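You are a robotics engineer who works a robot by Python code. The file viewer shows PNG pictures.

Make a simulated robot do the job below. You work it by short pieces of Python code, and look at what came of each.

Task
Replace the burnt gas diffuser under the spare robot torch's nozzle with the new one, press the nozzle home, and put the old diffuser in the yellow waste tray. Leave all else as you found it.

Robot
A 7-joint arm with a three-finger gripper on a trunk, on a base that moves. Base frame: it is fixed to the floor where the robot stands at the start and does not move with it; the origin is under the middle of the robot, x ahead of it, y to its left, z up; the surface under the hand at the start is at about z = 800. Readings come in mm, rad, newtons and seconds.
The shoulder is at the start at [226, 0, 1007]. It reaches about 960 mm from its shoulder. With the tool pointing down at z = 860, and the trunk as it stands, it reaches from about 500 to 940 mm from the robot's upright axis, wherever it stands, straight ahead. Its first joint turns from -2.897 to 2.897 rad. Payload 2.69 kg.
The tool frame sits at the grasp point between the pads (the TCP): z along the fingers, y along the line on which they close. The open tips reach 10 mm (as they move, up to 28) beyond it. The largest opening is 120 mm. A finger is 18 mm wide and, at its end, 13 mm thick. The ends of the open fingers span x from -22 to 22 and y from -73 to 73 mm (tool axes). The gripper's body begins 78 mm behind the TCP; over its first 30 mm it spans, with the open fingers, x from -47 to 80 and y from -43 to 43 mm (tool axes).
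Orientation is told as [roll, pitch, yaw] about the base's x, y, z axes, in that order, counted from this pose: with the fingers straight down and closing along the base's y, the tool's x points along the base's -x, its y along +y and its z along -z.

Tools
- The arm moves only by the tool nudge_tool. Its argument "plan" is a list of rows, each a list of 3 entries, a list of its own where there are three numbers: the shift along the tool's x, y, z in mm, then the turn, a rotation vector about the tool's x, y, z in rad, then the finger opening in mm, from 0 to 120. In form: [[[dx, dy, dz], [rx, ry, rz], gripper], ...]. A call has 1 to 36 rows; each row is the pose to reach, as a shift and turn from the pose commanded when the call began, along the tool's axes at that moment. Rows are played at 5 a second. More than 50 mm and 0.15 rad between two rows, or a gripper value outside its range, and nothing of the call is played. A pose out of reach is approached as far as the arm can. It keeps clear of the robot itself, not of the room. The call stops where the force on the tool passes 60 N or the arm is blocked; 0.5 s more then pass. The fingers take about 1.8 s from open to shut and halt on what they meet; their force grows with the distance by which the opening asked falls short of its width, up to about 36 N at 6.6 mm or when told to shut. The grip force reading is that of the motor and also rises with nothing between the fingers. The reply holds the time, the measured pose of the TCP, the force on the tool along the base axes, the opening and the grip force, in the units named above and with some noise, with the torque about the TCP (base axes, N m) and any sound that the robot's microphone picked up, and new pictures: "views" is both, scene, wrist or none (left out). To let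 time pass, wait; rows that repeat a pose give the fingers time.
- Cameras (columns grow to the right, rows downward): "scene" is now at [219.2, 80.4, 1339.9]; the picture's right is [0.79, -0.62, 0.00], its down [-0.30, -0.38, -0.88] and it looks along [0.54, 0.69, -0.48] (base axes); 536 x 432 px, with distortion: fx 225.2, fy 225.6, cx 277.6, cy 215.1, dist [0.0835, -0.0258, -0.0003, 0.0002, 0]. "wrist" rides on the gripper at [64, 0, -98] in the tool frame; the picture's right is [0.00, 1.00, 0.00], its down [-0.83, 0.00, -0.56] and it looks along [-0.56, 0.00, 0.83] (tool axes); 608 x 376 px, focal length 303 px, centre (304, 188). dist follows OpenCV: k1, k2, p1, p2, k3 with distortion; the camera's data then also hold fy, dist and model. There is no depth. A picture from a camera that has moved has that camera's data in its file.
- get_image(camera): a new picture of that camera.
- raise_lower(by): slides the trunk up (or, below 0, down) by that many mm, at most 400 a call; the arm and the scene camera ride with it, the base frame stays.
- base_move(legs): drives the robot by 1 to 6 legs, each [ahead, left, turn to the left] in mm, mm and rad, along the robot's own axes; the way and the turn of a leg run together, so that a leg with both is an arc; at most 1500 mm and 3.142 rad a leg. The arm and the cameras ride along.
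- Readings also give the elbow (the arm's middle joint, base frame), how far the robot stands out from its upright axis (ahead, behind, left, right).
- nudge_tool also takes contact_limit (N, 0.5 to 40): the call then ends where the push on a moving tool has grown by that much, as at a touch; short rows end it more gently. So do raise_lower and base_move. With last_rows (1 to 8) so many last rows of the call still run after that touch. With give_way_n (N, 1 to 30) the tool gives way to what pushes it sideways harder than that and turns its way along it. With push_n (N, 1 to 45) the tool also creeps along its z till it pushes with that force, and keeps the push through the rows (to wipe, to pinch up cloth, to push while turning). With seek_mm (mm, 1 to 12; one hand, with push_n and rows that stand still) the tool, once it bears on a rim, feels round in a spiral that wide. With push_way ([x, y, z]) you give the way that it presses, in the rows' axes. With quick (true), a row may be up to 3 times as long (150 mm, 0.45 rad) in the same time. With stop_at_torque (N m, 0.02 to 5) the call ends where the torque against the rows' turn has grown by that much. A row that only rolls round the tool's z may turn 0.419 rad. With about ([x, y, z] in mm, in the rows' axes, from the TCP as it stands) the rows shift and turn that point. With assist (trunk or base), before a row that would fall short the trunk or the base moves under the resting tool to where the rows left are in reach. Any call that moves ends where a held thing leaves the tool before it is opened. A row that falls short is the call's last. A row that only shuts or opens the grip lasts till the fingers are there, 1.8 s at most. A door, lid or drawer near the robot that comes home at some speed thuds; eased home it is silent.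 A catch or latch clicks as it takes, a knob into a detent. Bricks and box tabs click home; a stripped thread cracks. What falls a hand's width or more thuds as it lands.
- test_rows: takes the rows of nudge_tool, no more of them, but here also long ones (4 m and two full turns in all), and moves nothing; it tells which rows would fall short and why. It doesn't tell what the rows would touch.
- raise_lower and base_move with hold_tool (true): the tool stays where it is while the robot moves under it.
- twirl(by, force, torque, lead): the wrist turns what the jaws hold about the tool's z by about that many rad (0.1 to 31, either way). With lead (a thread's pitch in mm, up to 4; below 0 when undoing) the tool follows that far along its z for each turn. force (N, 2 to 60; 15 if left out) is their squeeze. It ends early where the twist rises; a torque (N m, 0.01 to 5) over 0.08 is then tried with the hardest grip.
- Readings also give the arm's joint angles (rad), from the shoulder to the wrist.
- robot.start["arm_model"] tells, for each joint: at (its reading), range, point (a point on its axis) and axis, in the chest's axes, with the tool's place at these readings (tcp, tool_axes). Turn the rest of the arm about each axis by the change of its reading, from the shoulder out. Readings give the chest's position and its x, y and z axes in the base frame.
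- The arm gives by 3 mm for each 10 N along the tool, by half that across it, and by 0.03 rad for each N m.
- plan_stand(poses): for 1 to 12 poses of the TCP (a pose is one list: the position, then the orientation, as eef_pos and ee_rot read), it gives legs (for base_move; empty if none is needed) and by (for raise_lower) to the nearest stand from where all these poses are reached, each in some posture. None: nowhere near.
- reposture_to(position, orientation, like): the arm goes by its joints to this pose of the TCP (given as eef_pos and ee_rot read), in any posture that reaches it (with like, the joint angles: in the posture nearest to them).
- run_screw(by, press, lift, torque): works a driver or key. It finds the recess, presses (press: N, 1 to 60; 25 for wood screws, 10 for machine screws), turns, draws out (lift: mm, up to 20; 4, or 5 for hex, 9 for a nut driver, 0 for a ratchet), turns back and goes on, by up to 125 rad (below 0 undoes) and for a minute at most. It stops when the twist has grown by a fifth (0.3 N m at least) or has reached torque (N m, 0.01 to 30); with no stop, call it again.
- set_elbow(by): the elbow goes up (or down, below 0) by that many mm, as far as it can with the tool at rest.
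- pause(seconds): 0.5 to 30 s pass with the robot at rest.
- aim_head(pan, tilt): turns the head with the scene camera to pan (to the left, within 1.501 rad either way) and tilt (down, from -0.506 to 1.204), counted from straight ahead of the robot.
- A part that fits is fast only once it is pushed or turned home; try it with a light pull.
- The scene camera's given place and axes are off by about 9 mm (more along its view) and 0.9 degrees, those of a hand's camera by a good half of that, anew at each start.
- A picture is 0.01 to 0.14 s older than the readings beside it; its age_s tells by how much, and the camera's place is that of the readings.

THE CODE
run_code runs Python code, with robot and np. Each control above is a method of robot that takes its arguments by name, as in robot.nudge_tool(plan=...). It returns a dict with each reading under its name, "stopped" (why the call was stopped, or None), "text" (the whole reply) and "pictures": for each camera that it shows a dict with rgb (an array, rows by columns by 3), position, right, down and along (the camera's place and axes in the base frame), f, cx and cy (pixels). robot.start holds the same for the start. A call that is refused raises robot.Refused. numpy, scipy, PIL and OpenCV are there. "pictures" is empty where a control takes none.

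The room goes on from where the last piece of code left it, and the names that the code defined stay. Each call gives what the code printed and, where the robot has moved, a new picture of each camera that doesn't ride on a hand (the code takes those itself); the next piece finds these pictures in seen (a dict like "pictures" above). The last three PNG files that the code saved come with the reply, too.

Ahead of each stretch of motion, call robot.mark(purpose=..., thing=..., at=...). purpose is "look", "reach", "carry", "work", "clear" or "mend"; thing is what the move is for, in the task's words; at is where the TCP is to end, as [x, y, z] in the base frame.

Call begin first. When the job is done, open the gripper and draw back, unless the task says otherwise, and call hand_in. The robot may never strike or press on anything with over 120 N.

Request:
begin()

```text
The code runs in /workdir/runs/start0.
time_s: 0.0
eef_pos: [498.3, 286.6, 1152.1]
ee_rot: [0.0, 0.001, 0.001]
contact_force: [-0.1, 0.8, -0.3]
moment: [0.01, -0.03, 0.03]
width: 119.8
grasp_force: 0.1
joint angles: [0.202, 2.129, -1.009, 1.62, -0.915, 2.011, -1.408]
elbow: [521.3, -28.9, 1214.9]
trunk travel left (down, up): [-584.0, 29.0]
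robot x, y, heading: [2.5, 2.0, -0.003]
stands out: [591.0, 306.0, 368.0, 306.0]
chest position: [126.8, 0.9, 1007.2]
chest axes: [[1.0, 0.0, 0.0], [0.0, 1.0, 0.0], [0.0, 0.0, 1.0]]
head pan, tilt: [0.906, 0.499]
at 0 s; pictures: scene
```

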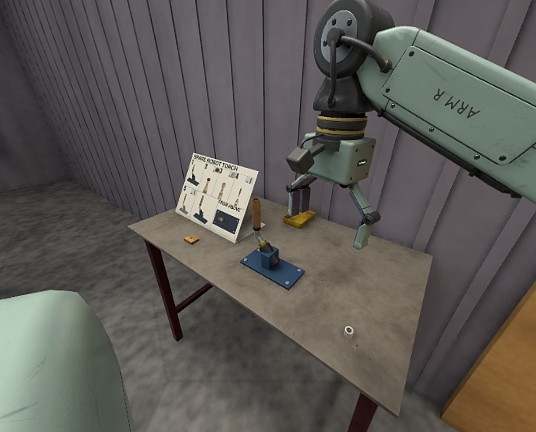

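```python
from PIL import Image
import json
print(robot.start.keys())
print(robot.start['text'])
print(robot.start['arm_model'])
def save(p,name,scale=1,crop=None):
    im=Image.fromarray(np.asarray(p['rgb']).astype('uint8'))
    if crop: im=im.crop(crop)
    if scale!=1: im=im.resize((int(im.width*scale),int(im.height*scale)),Image.LANCZOS)
    im.save(name)
s=robot.get_image(camera='scene'); w=robot.get_image(camera='wrist')
S0=s['pictures']['scene'];W0=w['pictures']['wrist']
print({k:v for k,v in S0.items() if k!='rgb'});print({k:v for k,v in W0.items() if k!='rgb'})
save(S0,'s.png',5,(150,130,380,350));save(W0,'w.png',2)
```

```text
dict_keys(['stopped', 'text', 'time_s', 'eef_pos', 'ee_rot', 'contact_force', 'moment', 'width', 'grasp_force', 'joint angles', 'elbow', 'trunk travel left (down, up)', 'robot x, y, heading', 'stands out', 'chest position', 'chest axes', 'head pan, tilt', 'pictures', 'arm_model'])
time_s: 0.0
eef_pos: [498.3, 286.6, 1152.1]
ee_rot: [0.0, 0.001, 0.001]
contact_force: [-0.1, 0.8, -0.3]
moment: [0.01, -0.03, 0.03]
width: 119.8
grasp_force: 0.1
joint angles: [0.202, 2.129, -1.009, 1.62, -0.915, 2.011, -1.408]
elbow: [521.3, -28.9, 1214.9]
trunk travel left (down, up): [-584.0, 29.0]
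robot x, y, heading: [2.5, 2.0, -0.003]
stands out: [591.0, 306.0, 368.0, 306.0]
chest position: [126.8, 0.9, 1007.2]
chest axes: [[1.0, 0.0, 0.0], [0.0, 1.0, 0.0], [0.0, 0.0, 1.0]]
head pan, tilt: [0.906, 0.499]
{'at': [0.20298, 2.12983, -1.0088, 1.61984, -0.91525, 2.00992, -1.40796], 'range': [[-2.86234, 2.86234], [-1.15192, 2.16421], [-2.56563, 2.56563], [0.03491, 2.56563], [-2.86234, 2.86234], [-2.00713, 2.00713], [-3.00197, 3.00197]], 'point': [[100.0, 0.0, 100.0], [100.0, 0.0, 0.0], [189.7, -18.5, 57.3], [395.2, -30.3, 206.9], [407.4, 68.1, 275.3], [371.4, 286.8, 379.4], [371.4, 286.8, 309.4]], 'axis': [[0.0, 0.0, -1.0], [-0.2016, -0.9795, 0.0], [0.8304, -0.1709, 0.5304], [-0.547, -0.4314, 0.7174], [-0.1467, 0.8931, 0.4252], [-0.9868, -0.1621, -0.0001], [0.0001, 0.0, -1.0]], 'slides': [False, False, False, False, False, False, False], 'tcp': [371.5, 286.8, 144.0], 'tool_axes': [[-1.0, 0.0, -0.0001], [0.0, 1.0, 0.0], [0.0001, 0.0, -1.0]]}
{'position': array([ 219.2,   80.4, 1339.9]), 'right': array([ 0.7866, -0.6175,  0.    ]), 'down': array([-0.2951, -0.376 , -0.8784]), 'along': array([ 0.5424,  0.6909, -0.478 ]), 'f': 225.2, 'cx': 277.6, 'cy': 215.1, 'fy': 225.6, 'dist': array([ 0.0835, -0.0258, -0.0003,  0.0002,  0.    ]), 'model': 'radial', 'age_s': 0.022}
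{'position': array([ 433.5,  286.2, 1250.1]), 'right': array([-4.5e-03,  1.0e+00, -4.0e-04]), 'down': array([0.8312, 0.004 , 0.5559]), 'along': array([ 0.5559,  0.0022, -0.8312]), 'f': 302.7, 'cx': 304.0, 'cy': 188.0, 'age_s': 0.035}
at 0 s; pictures: s.png, w.png
```

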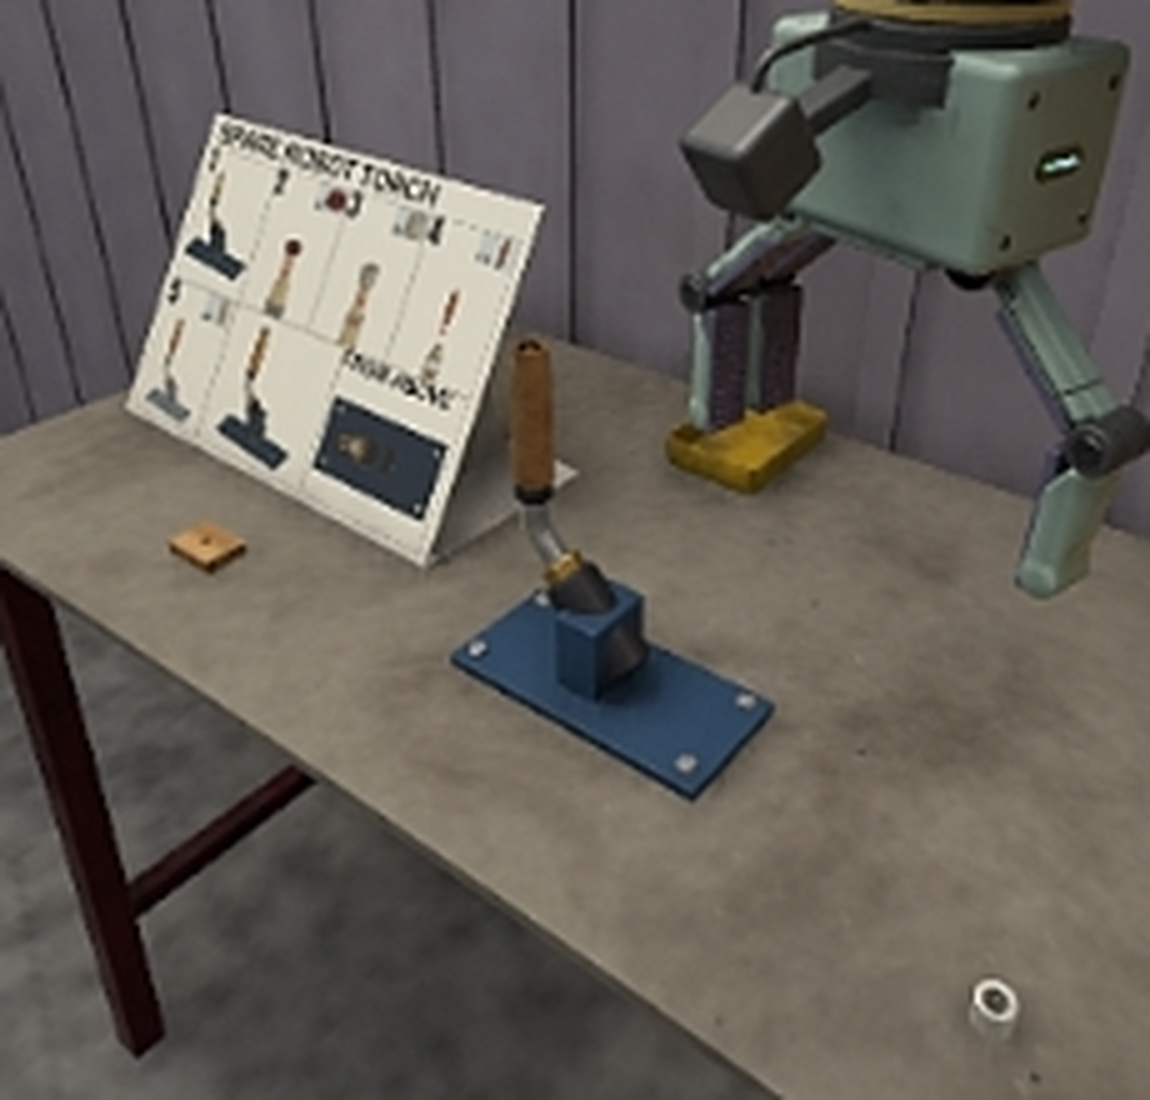

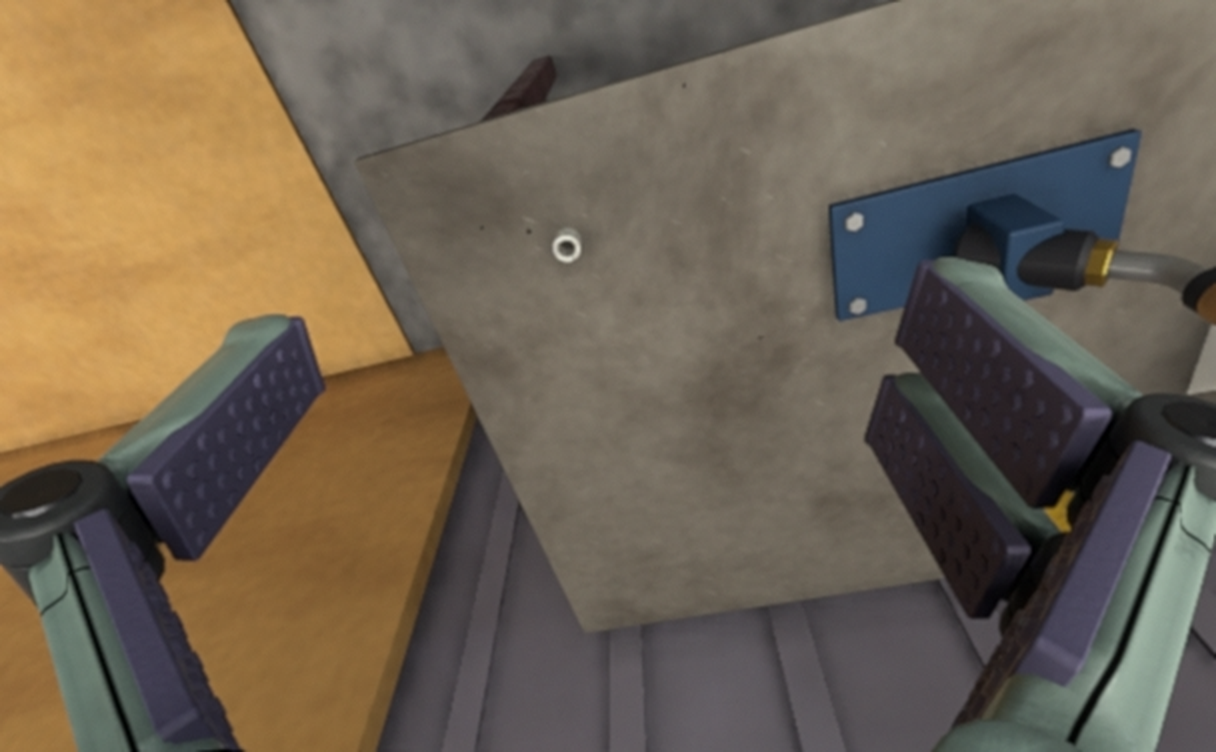

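```python
import cv2
from scipy.spatial.transform import Rotation as Rot
def ray(p,u,v):
    f=p['f'];fy=p.get('fy',f)
    if 'dist' in p:
        K=np.array([[f,0,p['cx']],[0,fy,p['cy']],[0,0,1.]])
        x,y=cv2.undistortPoints(np.array([[[u,v]]],float),K,np.array(p['dist'],float))[0,0]
    else: x,y=(u-p['cx'])/f,(v-p['cy'])/fy
    d=x*np.array(p['right'])+y*np.array(p['down'])+np.array(p['along'])
    return np.array(p['position'],float),d/np.linalg.norm(d)
def onz(p,u,v,z):
    o,d=ray(p,u,v);return o+d*(z-o[2])/d[2]
def proj(p,X):
    X=np.atleast_2d(np.array(X,float))-p['position']
    c=np.stack([X@p['right'],X@p['down'],X@p['along']],1)
    f=p['f'];fy=p.get('fy',f)
    K=np.array([[f,0,p['cx']],[0,fy,p['cy']],[0,0,1.]])
    return cv2.projectPoints(c,np.zeros(3),np.zeros(3),K,np.array(p.get('dist',np.zeros(5)),float))[0][:,0]
def tri(*obs):
    A=np.zeros((3,3));b=np.zeros(3);R=[]
    for p,u,v in obs:
        o,d=ray(p,u,v);M=np.eye(3)-np.outer(d,d);A+=M;b+=M@o;R.append((o,M))
    X=np.linalg.solve(A,b);return X.round(1),[round(float(np.linalg.norm(M@(X-o))),1) for o,M in R]
sc=lambda x,y:(150+x/5-.5,130+y/5-.5)
wc=lambda x,y:(x/2-.5,y/2-.5)
print('diff top',tri((S0,*sc(995,998)),(W0,*wc(566,247))))
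for a,b in [((685,763),(854,221)),((746,700),(858,306)),((477,648),(1121,157))]:
    print('bolt',tri((S0,*sc(*a)),(W0,*wc(*b))))
print('corner',tri((S0,399,416),(W0,*wc(358,161))),tri((S0,432,256),(W0,*wc(586,631))))
print('nut',tri((S0,*sc(563,566)),(W0,*wc(1101,263))))
print('nozbase',tri((S0,*sc(534,495)),(W0,*wc(1205,290))))
for n,a in dict(wood=(207,545),tray=(745,440),pl1=(428,567),pl2=(128,410)).items(): print(n,onz(S0,*sc(*a),805))
print(onz(S0,128,228,800))
ims=[robot.get_image(camera='scene')['pictures']['scene']['rgb'].astype(float) for i in range(8)]
S0m=dict(S0);S0m['rgb']=np.mean(ims,0)
save(S0m,'s.png',11,(170,145,275,250))
```

```text
diff top (array([599.3, 259.6, 811.2]), [9.6, 9.6])
bolt (array([583.4, 481.1, 799. ]), [10.3, 10.3])
bolt (array([653.9, 499.3, 801.2]), [10.3, 10.3])
bolt (array([543.2, 681.3, 779.1]), [9.0, 9.0])
corner (array([545.6, 103.3, 781.3]), [8.1, 8.1]) (array([1084.6,  262.5,  809.6]), [8.6, 8.6])
nut (array([595.4, 637.2, 857.1]), [9.1, 9.1])
nozbase (array([600.9, 683.7, 891.8]), [8.1, 8.1])
wood [419.68582106 915.8608846  805.        ]
tray [891.15324913 771.48564896 805.        ]
pl1 [546.3630637  775.08567642 805.        ]
pl2 [ 443.25202083 1202.10961299  805.        ]
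[ 238.34713516 1175.05660884  800.        ]
at 0 s; pictures: s.png
```

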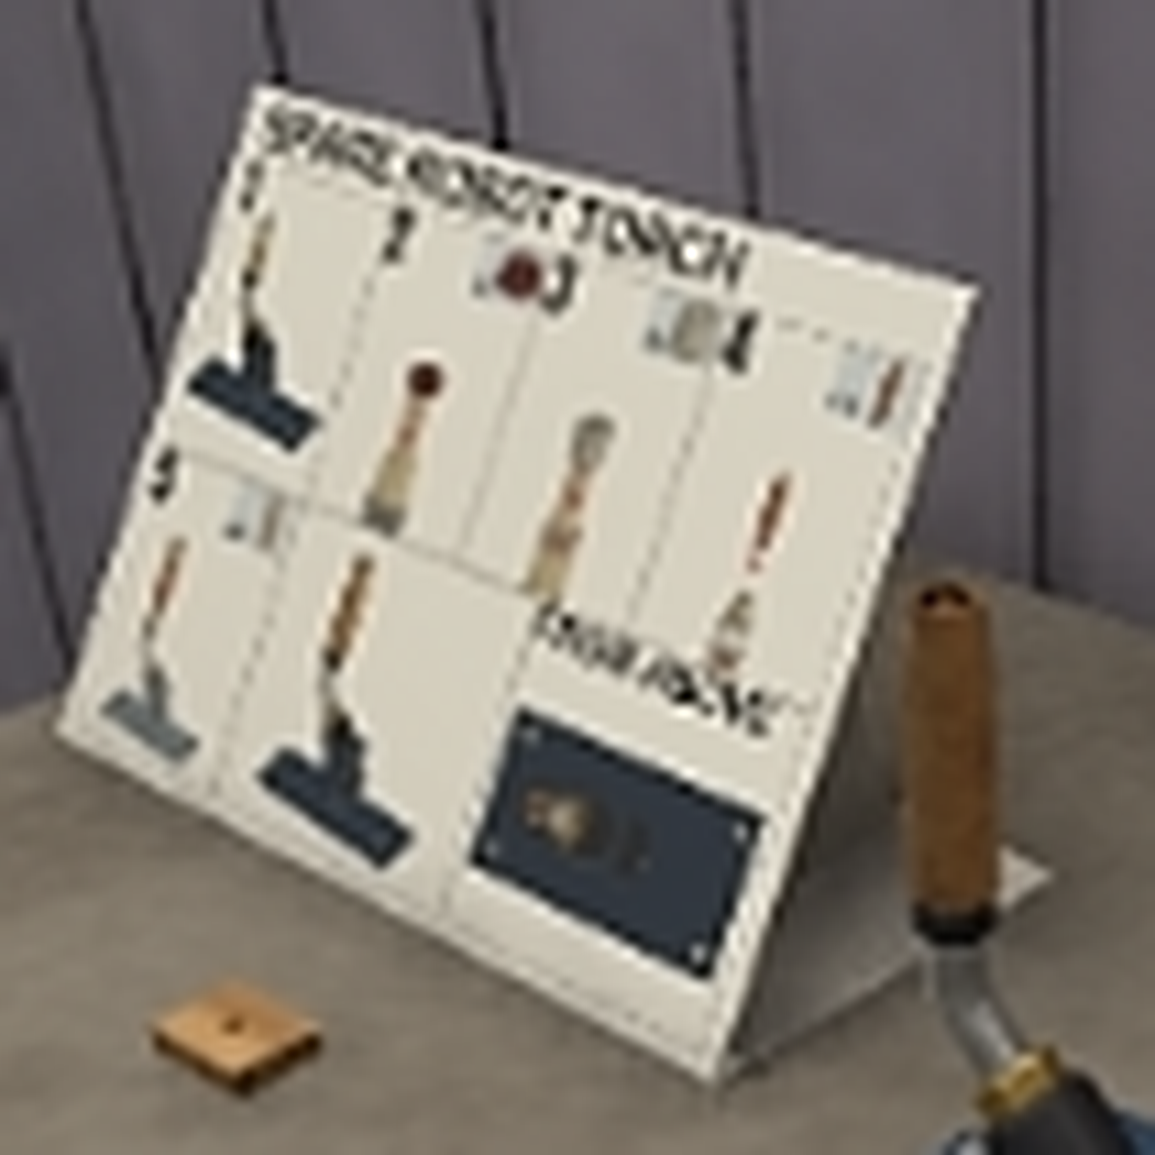

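```python
print('W diff',onz(W0,*wc(566,247),820),'corners',onz(W0,*wc(358,161),800),onz(W0,*wc(586,631),800),onz(W0,*wc(900,1),800))
for b in [(854,221),(858,306),(1121,157)]: print('W bolt',onz(W0,*wc(*b),812))
for a in [(685,763),(746,700),(477,648)]: print('S bolt',onz(S0,*sc(*a),812))
print('S corners',onz(S0,399,416,800),onz(S0,432,256,800),onz(S0,128,228,800))
for z in (960,980,1000,1020): print('noz top',onz(S0,*sc(531,347),z))
for z in (980,1000,1020,1050): print('pl top',onz(S0,*sc(545,205),z),onz(S0,*sc(218,114),z))
P=[[600,690,1100,0,0,0.3],[600,690,930,0,0,0.3],[600,260,820,0,0,0.3],[890,770,860,0,0,0.3],[420,915,830,0,0,0.3]]
print(robot.plan_stand(poses=P))
```

```text
W diff [604.41593979 254.66841719 820.        ] corners [547.71259021 105.25058176 800.        ] [1114.57979525  260.52181837  800.        ] [447.84391592 469.96200417 800.        ]
W bolt [586.28758706 468.6402004  812.        ]
W bolt [656.59998979 488.02502255 812.        ]
W bolt [539.48640329 644.99993825 812.        ]
S bolt [567.43497393 478.45505966 812.        ]
S bolt [636.87693984 496.73601011 812.        ]
S bolt [521.51432432 656.00760923 812.        ]
S corners [527.01528803 106.48507073 800.        ] [1083.69024094  264.37315698  800.        ] [ 238.34713516 1175.05660884  800.        ]
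noz top [665.15257873 792.44902642 960.        ]
noz top [641.67521212 754.9628971  980.        ]
noz top [ 618.19784551  717.47676778 1000.        ]
noz top [ 594.7204789   679.99063846 1020.        ]
pl top [ 849.32287788 1044.52022322  980.        ] [ 723.50896408 1628.77690555  980.        ]
pl top [ 814.30632451  990.94310606 1000.        ] [ 695.4840147  1542.73206501 1000.        ]
pl top [ 779.28977114  937.36598891 1020.        ] [ 667.45906532 1456.68722446 1020.        ]
pl top [ 726.76494109  857.00031317 1050.        ] [ 625.42164125 1327.61996365 1050.        ]
{'stopped': None, 'text': 'legs: [[150.0, 525.0, 0.0]]\nby: 0.0', 'legs': [[150.0, 525.0, 0.0]], 'by': 0.0, 'pictures': {}}
at 0 s; pictures: scene
```

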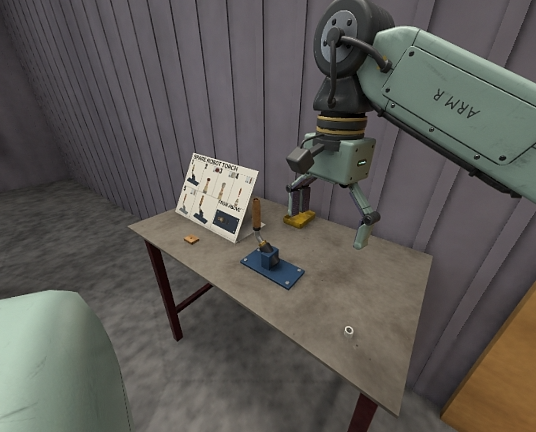

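```python
th=0.267
N=np.array([np.cos(th),np.sin(th),0]);T=np.array([-np.sin(th),np.cos(th),0])
tgt=175*N+450*T
loc=Rot.from_euler('z',-th/2).apply(tgt-np.array([2.5,2,0]))/np.sinc(th/2/np.pi)
end=tgt+496*N+287*T+[0,0,1152]
robot.mark(purpose='reach',thing="spare robot torch's nozzle",at=[float(v) for v in end])
r=robot.base_move(legs=[[float(loc[0]),float(loc[1]),th]]);print(r['text'])
S1=r['pictures']['scene']
robot.mark(purpose='look',thing="spare robot torch",at=[float(v) for v in r['eef_pos']])
r=robot.aim_head(pan=0.15,tilt=0.75);print(r['text'])
S2=r['pictures']['scene']
def avg(cam,n=6):
    ps=[robot.get_image(camera=cam)['pictures'][cam] for i in range(n)]
    p=dict(ps[-1]);p['rgb']=np.mean([q['rgb'].astype(float) for q in ps],0)
    for k in ('position','right','down','along'): p[k]=np.mean([q[k] for q in ps],0)
    return p
W1=avg('wrist')
Image.fromarray(W1['rgb'].astype('uint8')).rotate(180).resize((1520,940),Image.LANCZOS).save('w.png')
```

```text
time_s: 4.4
eef_pos: [456.0, 882.0, 1150.0]
ee_rot: [-0.002, -0.001, 0.261]
contact_force: [0.6, -0.4, -0.8]
moment: [-0.02, 0.02, -0.05]
width: 119.8
grasp_force: 0.1
joint angles: [0.202, 2.129, -1.009, 1.62, -0.915, 2.011, -1.408]
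elbow: [560.3, 583.2, 1215.7]
trunk travel left (down, up): [-584.0, 29.0]
robot x, y, heading: [48.1, 477.0, 0.258]
stands out: [591.0, 306.0, 369.0, 306.0]
chest position: [170.2, 510.4, 1007.1]
chest axes: [[0.9657, 0.2595, -0.0001], [-0.2595, 0.9657, -0.0002], [0.0, 0.0002, 1.0]]
head pan, tilt: [0.906, 0.499]
time_s: 5.9
eef_pos: [456.0, 882.1, 1150.0]
ee_rot: [-0.002, -0.001, 0.261]
contact_force: [0.6, 0.1, -0.1]
moment: [0.02, -0.02, -0.01]
width: 119.8
grasp_force: 0.1
joint angles: [0.202, 2.129, -1.009, 1.62, -0.915, 2.011, -1.408]
elbow: [560.3, 583.2, 1215.7]
trunk travel left (down, up): [-584.0, 29.0]
robot x, y, heading: [48.1, 477.2, 0.258]
stands out: [591.0, 306.0, 368.0, 306.0]
chest position: [170.2, 510.4, 1007.1]
chest axes: [[0.9657, 0.2596, 0.0], [-0.2596, 0.9657, 0.0], [0.0, 0.0, 1.0]]
head pan, tilt: [0.152, 0.749]
at 6 s; pictures: scene, w.png
```

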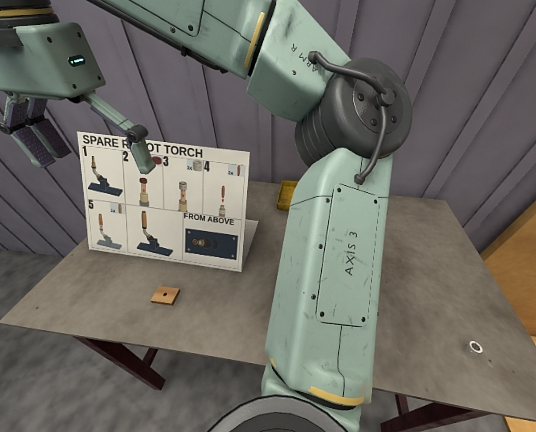

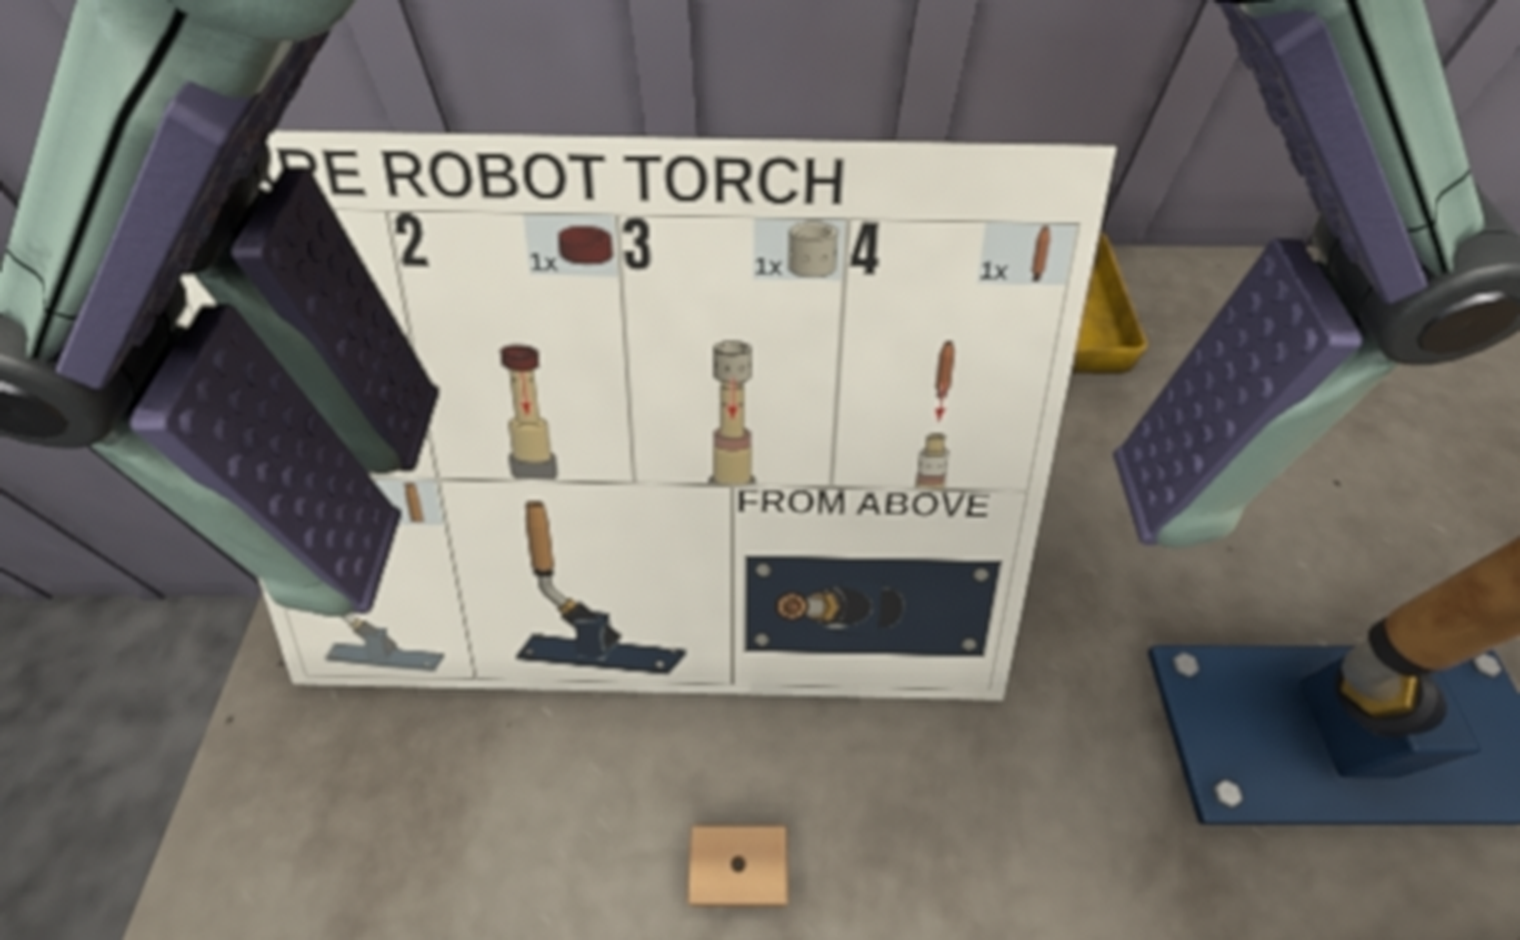

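```python
Image.fromarray(W1['rgb'].astype('uint8')).rotate(180).crop((180,80,440,200)).resize((1560,720),Image.BICUBIC).save('w.png')
save(S1,'s1.png',2.5)
wr=lambda x,y:(607-(x/2.5-.5),375-(y/2.5-.5))
print('bolt',tri((W1,*wr(1228,793)),(W0,*wc(1121,157))))
print('plate corner',tri((W1,*wr(1200,820)),(W0,*wc(1139,131))))
print('nozbase',tri((W1,*wr(1402,645)),(W0,*wc(1210,293))))
print('wood',onz(W1,*wr(738,863),810))
print('tray',onz(W1,*wr(1135,370),800))
print('plac',onz(W1,*wr(1003,699),800),onz(W1,*wr(294,684),800))
```

```text
bolt (array([538.1, 644.4, 812.3]), [1.3, 1.3])
plate corner (array([522.5, 655.6, 803.8]), [1.4, 1.4])
nozbase (array([581.9, 629.5, 935. ]), [2.6, 2.6])
wood [434.90634617 890.47948295 810.        ]
tray [847.92724171 687.01870306 800.        ]
plac [560.67350607 763.38630709 800.        ] [ 457.87924415 1174.83697306  800.        ]
at 6 s; pictures: w.png, s1.png
```

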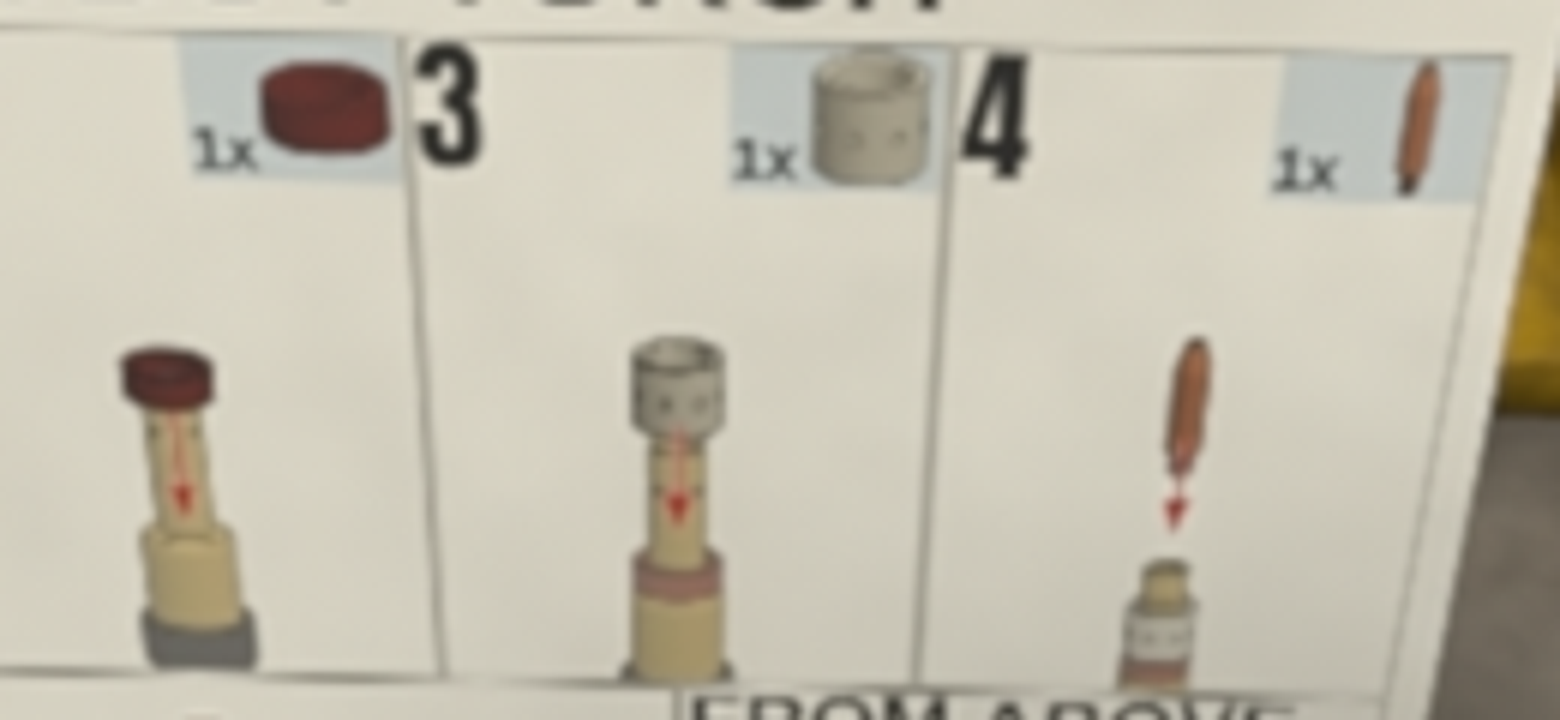

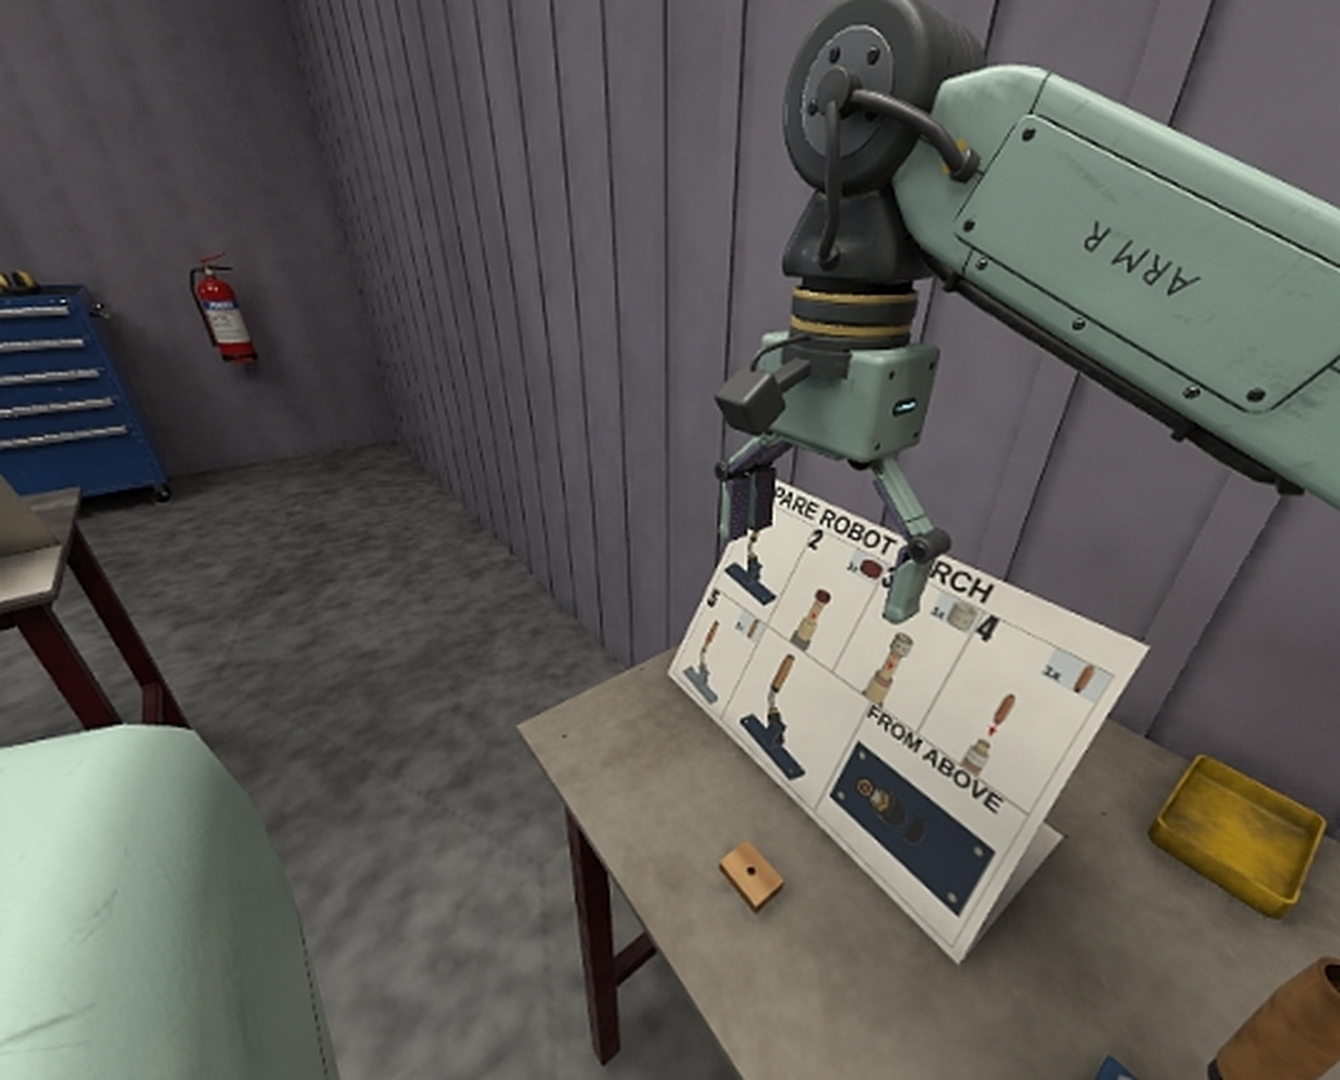

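```python
R0=np.diag([-1.,1,-1])
def Rof(rpy): return Rot.from_euler('xyz',rpy).as_matrix()@R0
def rpyof(R): return Rot.from_matrix(R@R0).as_euler('xyz')
def state(n=4):
    rs=[robot.get_image(camera='wrist') for i in range(n)]
    return rs
g=robot.get_image(camera='wrist');print(g.keys(),g['text'])
CMD=dict(p=np.array(r['eef_pos'],float),R=Rof(r['ee_rot']),w=120.)
def rows(wps,step=40,rstep=0.12,ease=True,nmin=1):
    # wps: list of (pos,R or None,width or None); smooth polyline from CMD
    P=[CMD['p']];Rs=[CMD['R']];Ws=[CMD['w']]
    for p,R,w in wps:
        P.append(np.array(p,float));Rs.append(Rs[-1] if R is None else R);Ws.append(Ws[-1] if w is None else w)
    L=[max(np.linalg.norm(P[i+1]-P[i])/step,Rot.from_matrix(Rs[i].T@Rs[i+1]).magnitude()/rstep,1e-6) for i in range(len(wps))]
    C=np.r_[0,np.cumsum(L)]
    n=max(nmin,int(np.ceil(C[-1]+(1.0 if ease and C[-1]>1.5 else 0))))
    v=np.ones(n)
    if ease and n>=3 and C[-1]>1.5: v[0]=v[-1]=0.5
    ss=np.cumsum(v)/v.sum()*C[-1]
    out=[]
    for s in ss:
        i=min(np.searchsorted(C,s,side='right')-1,len(L)-1);a=min(1,(s-C[i])/L[i])
        p=P[i]+a*(P[i+1]-P[i]);R=Rs[i]@Rot.from_rotvec(a*Rot.from_matrix(Rs[i].T@Rs[i+1]).as_rotvec()).as_matrix();w=Ws[i]+a*(Ws[i+1]-Ws[i])
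        out.append([(CMD['R'].T@(p-CMD['p'])).tolist(),Rot.from_matrix(CMD['R'].T@R).as_rotvec().tolist(),float(np.clip(w,0,120))])
    return out,(P[-1],Rs[-1],Ws[-1])
def brief(r):
    print('\n'.join(l for l in r['text'].split('\n') if not l.startswith(('trunk travel','robot x','stands out','chest axes','head pan'))))
def go(wps,step=40,rstep=0.12,ease=True,nmin=1,hold=0,**kw):
    pl,e=rows(wps,step,rstep,ease,nmin);pl=pl+[pl[-1]]*hold
    r=robot.nudge_tool(plan=pl,**kw)
    CMD.update(p=e[0],R=e[1],w=e[2])
    if r['stopped']:
        print('STOPPED',r['stopped']);CMD.update(p=np.array(r['eef_pos'],float))
    brief(r);print('cmd',CMD['p'].round(1));return r
def mark(purpose,thing,at): robot.mark(purpose=purpose,thing=thing,at=[float(v) for v in at])
RD=Rof([0,0,0.26])
for wps in ([([582,630,1080],RD,60),([582,630,1000],RD,60)],[([582,630,1130],RD,60)],[([582,630,1100],RD,60),([604,255,950],RD,60),([604,255,820],RD,60)],[([582,630,1100],RD,60),([890,750,860],RD,60)]):
    print(robot.test_rows(plan=rows(wps)[0])['text'])
print(tri((S0,*sc(531,347)),(S1,535,391)))
for q in [(1150,830),(1200,757),(1325,822),(1288,905)]: print(onz(S1,q[0]/2.5,q[1]/2.5,825))
print(onz(S1,751/2.5,871/2.5,810))
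```

```text
dict_keys(['stopped', 'text', 'taken', 'pictures']) taken
every row is in reach
every row is in reach
would fall short: row 19, 20, 21, 22 (row 19: joint 6, 7 at its end (1 is at the shoulder); short by 24.0 mm and 0.017 rad; another posture of the arm reaches the last pose; with assist the robot looks for a place from which the rows are in reach)
every row is in reach
(array([ 560.3,  629.6, 1044. ]), [4.1, 4.1])
[782.21502809 775.44450545 825.        ]
[919.68244343 811.39517671 825.        ]
[944.04323269 719.89851642 825.        ]
[817.88941971 688.54070505 825.        ]
[415.53725037 889.60092988 810.        ]
at 6 s; pictures: scene
```

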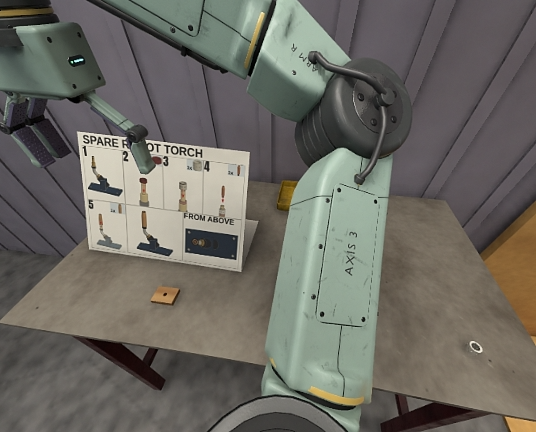

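```python
RT=Rof([0,0,-0.3])
mark('reach',"spare robot torch's nozzle",[582,630,1005])
r=go([([548,698,1120],Rof([0,0,-0.15]),90)])
W2=avg('wrist');W2['r']=r
save(W2,'w.png',2.5)
```

```text
time_s: 7.7
eef_pos: [547.0, 699.0, 1120.4]
ee_rot: [0.001, 0.002, -0.148]
contact_force: [-0.7, -0.3, 0.6]
moment: [0.01, -0.01, 0.01]
width: 90.2
grasp_force: 0.2
joint angles: [0.853, 2.011, -0.85, 1.899, -0.85, 2.011, -1.347]
elbow: [544.4, 381.6, 1181.0]
joints allow a turn about the tool's z of: [4.363, -1.571]
chest position: [170.1, 510.3, 1007.0]
cmd [ 548.  698. 1120.]
at 8 s; pictures: scene, w.png
```

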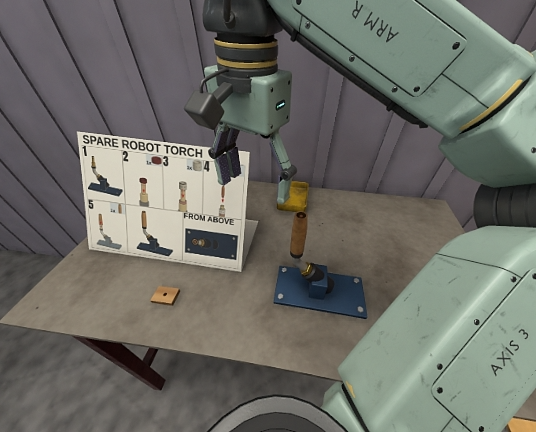

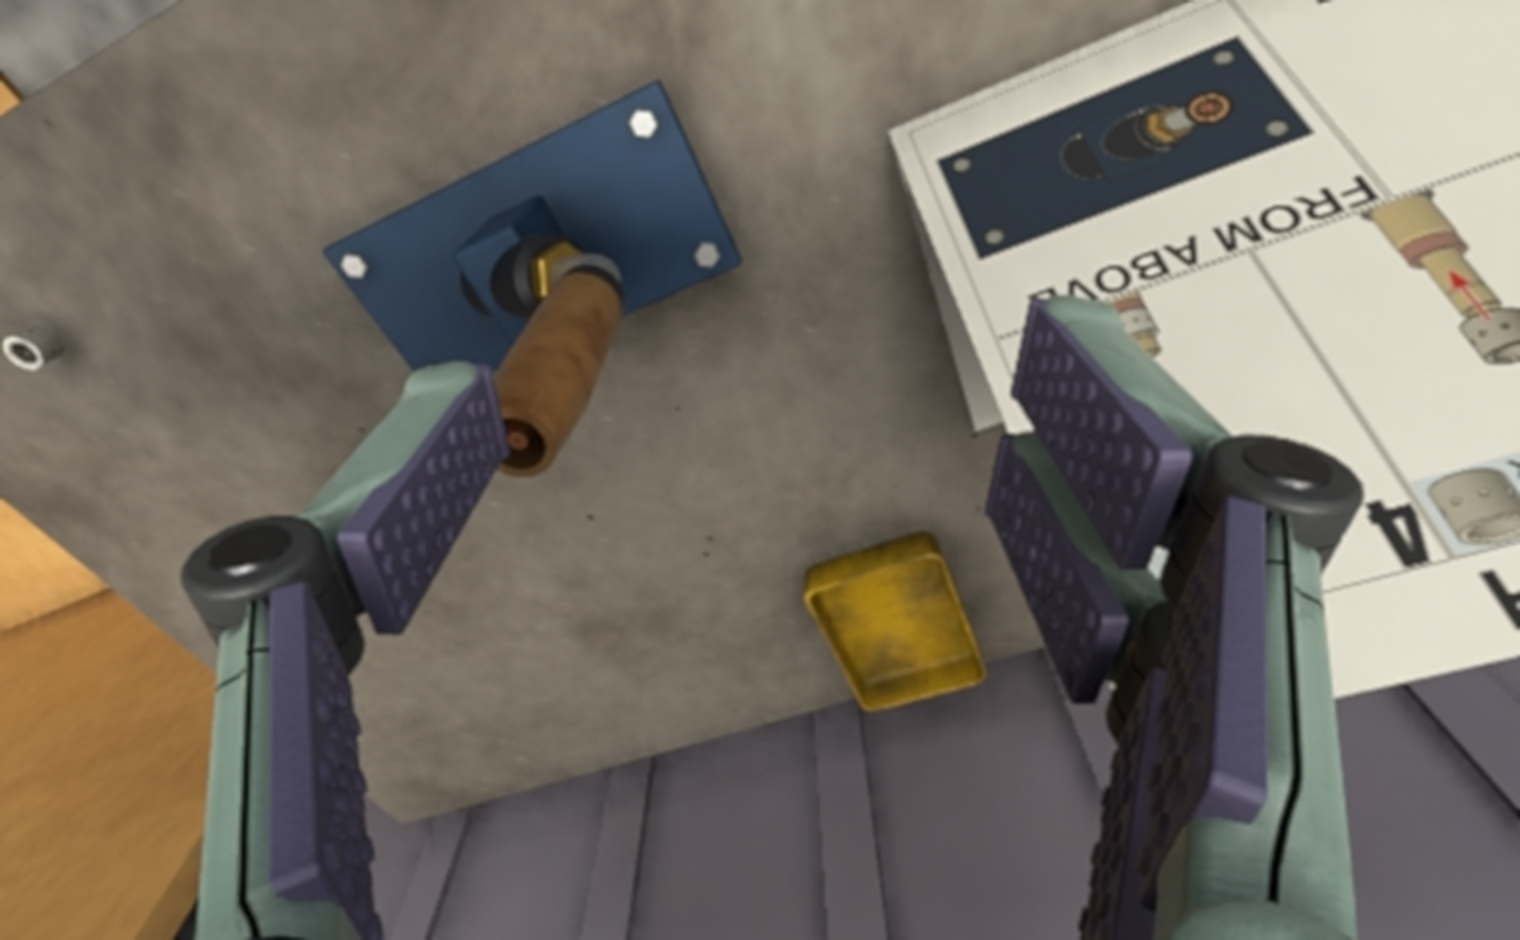

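```python
S3=avg('scene')
save(S3,'s.png',8,(255,170,385,330))
w25=lambda x,y:(x/2.5-.5,y/2.5-.5)
print(tri((W2,*w25(642,123)),(W1,*wr(1228,793)),(W0,*wc(1121,157))))
print(tri((W2,*w25(353,266)),(W0,*wc(854,221))))
print(tri((W2,*w25(706,255)),(W1,*wr(1186,664))))
print('diff',tri((W2,*w25(24,353)),(W0,*wc(566,247))))
for z in (1010,1020,1030,1040): print(onz(W2,*w25(520,444),z))
print(onz(W2,*w25(586,293),935))
print(tri((W2,*w25(520,444)),(S3,301.5,215)))
```

```text
(array([538.4, 642.6, 813.1]), [2.7, 2.6, 1.3])
(array([586.3, 468.1, 813.4]), [0.5, 0.5])
(array([612.6, 657.4, 798.7]), [0.5, 0.5])
diff (array([608.2, 254. , 811.3]), [0.3, 0.3])
[ 600.2914496   611.20054917 1010.        ]
[ 594.72938883  615.75772729 1020.        ]
[ 589.16732805  620.3149054  1030.        ]
[ 583.60526728  624.87208352 1040.        ]
[579.16868974 624.40937413 935.        ]
(array([ 574.7,  631.5, 1044.9]), [6.1, 6.1])
at 8 s; pictures: s.png
```

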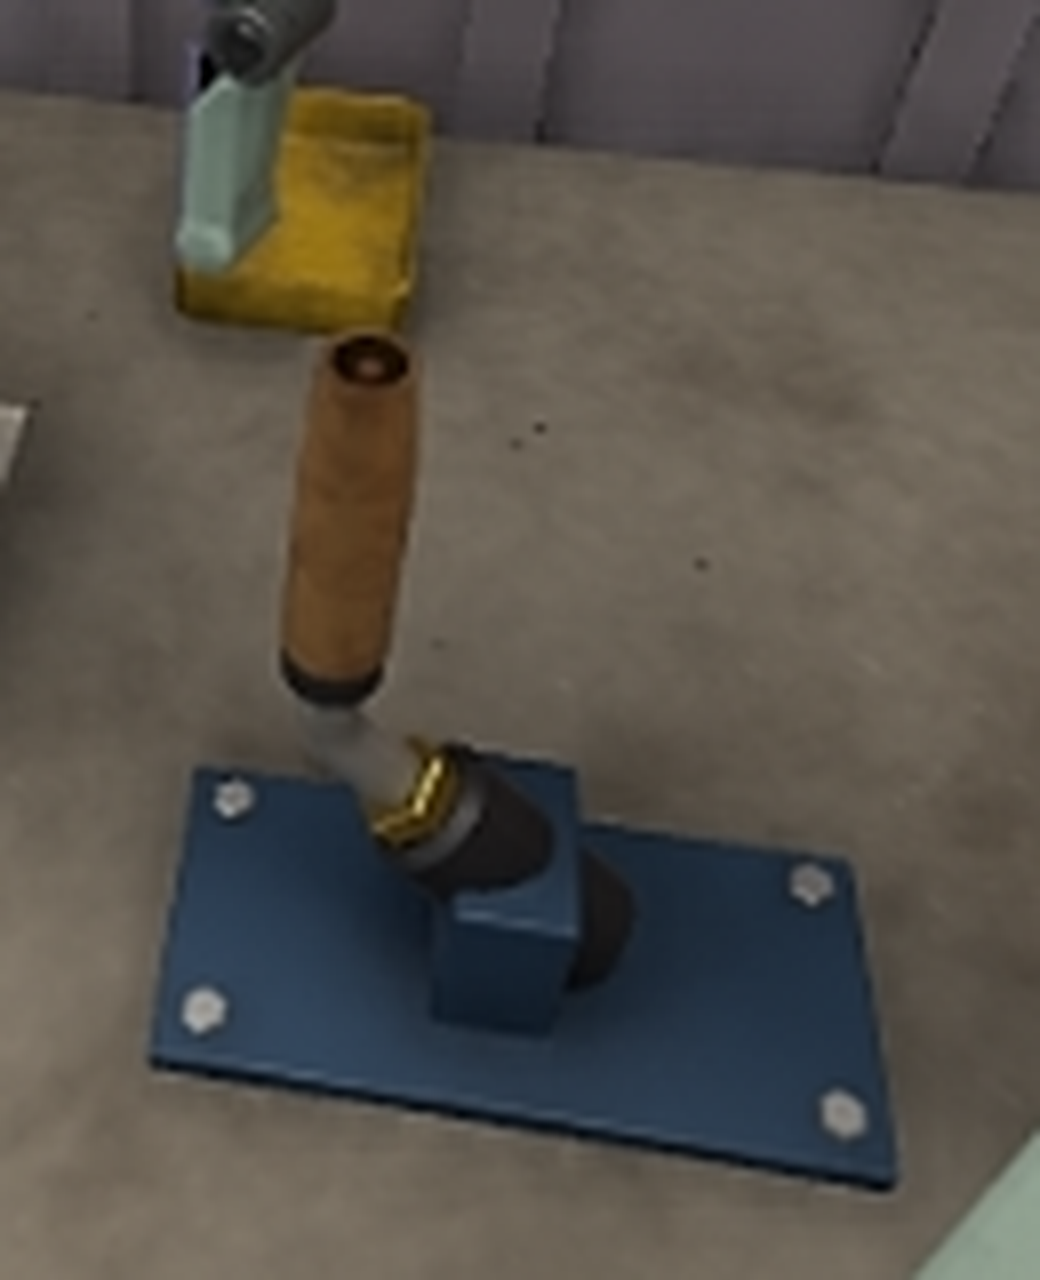

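```python
r=go([([581,626,1088],RT,60)])
W3=avg('wrist');W3['r']=r
save(W3,'w.png',2.5)
```

```text
time_s: 9.0
eef_pos: [579.4, 627.9, 1088.1]
ee_rot: [0.006, 0.005, -0.295]
contact_force: [0.4, 0.0, -1.1]
moment: [0.01, -0.01, 0.01]
width: 59.5
grasp_force: 0.1
joint angles: [1.101, 1.953, -0.881, 1.977, -0.888, 1.972, -1.422]
elbow: [505.2, 312.2, 1164.2]
joints allow a turn about the tool's z of: [0.524, -1.571]
chest position: [170.1, 510.5, 1006.8]
cmd [ 581.  626. 1088.]
at 9 s; pictures: scene, w.png
```

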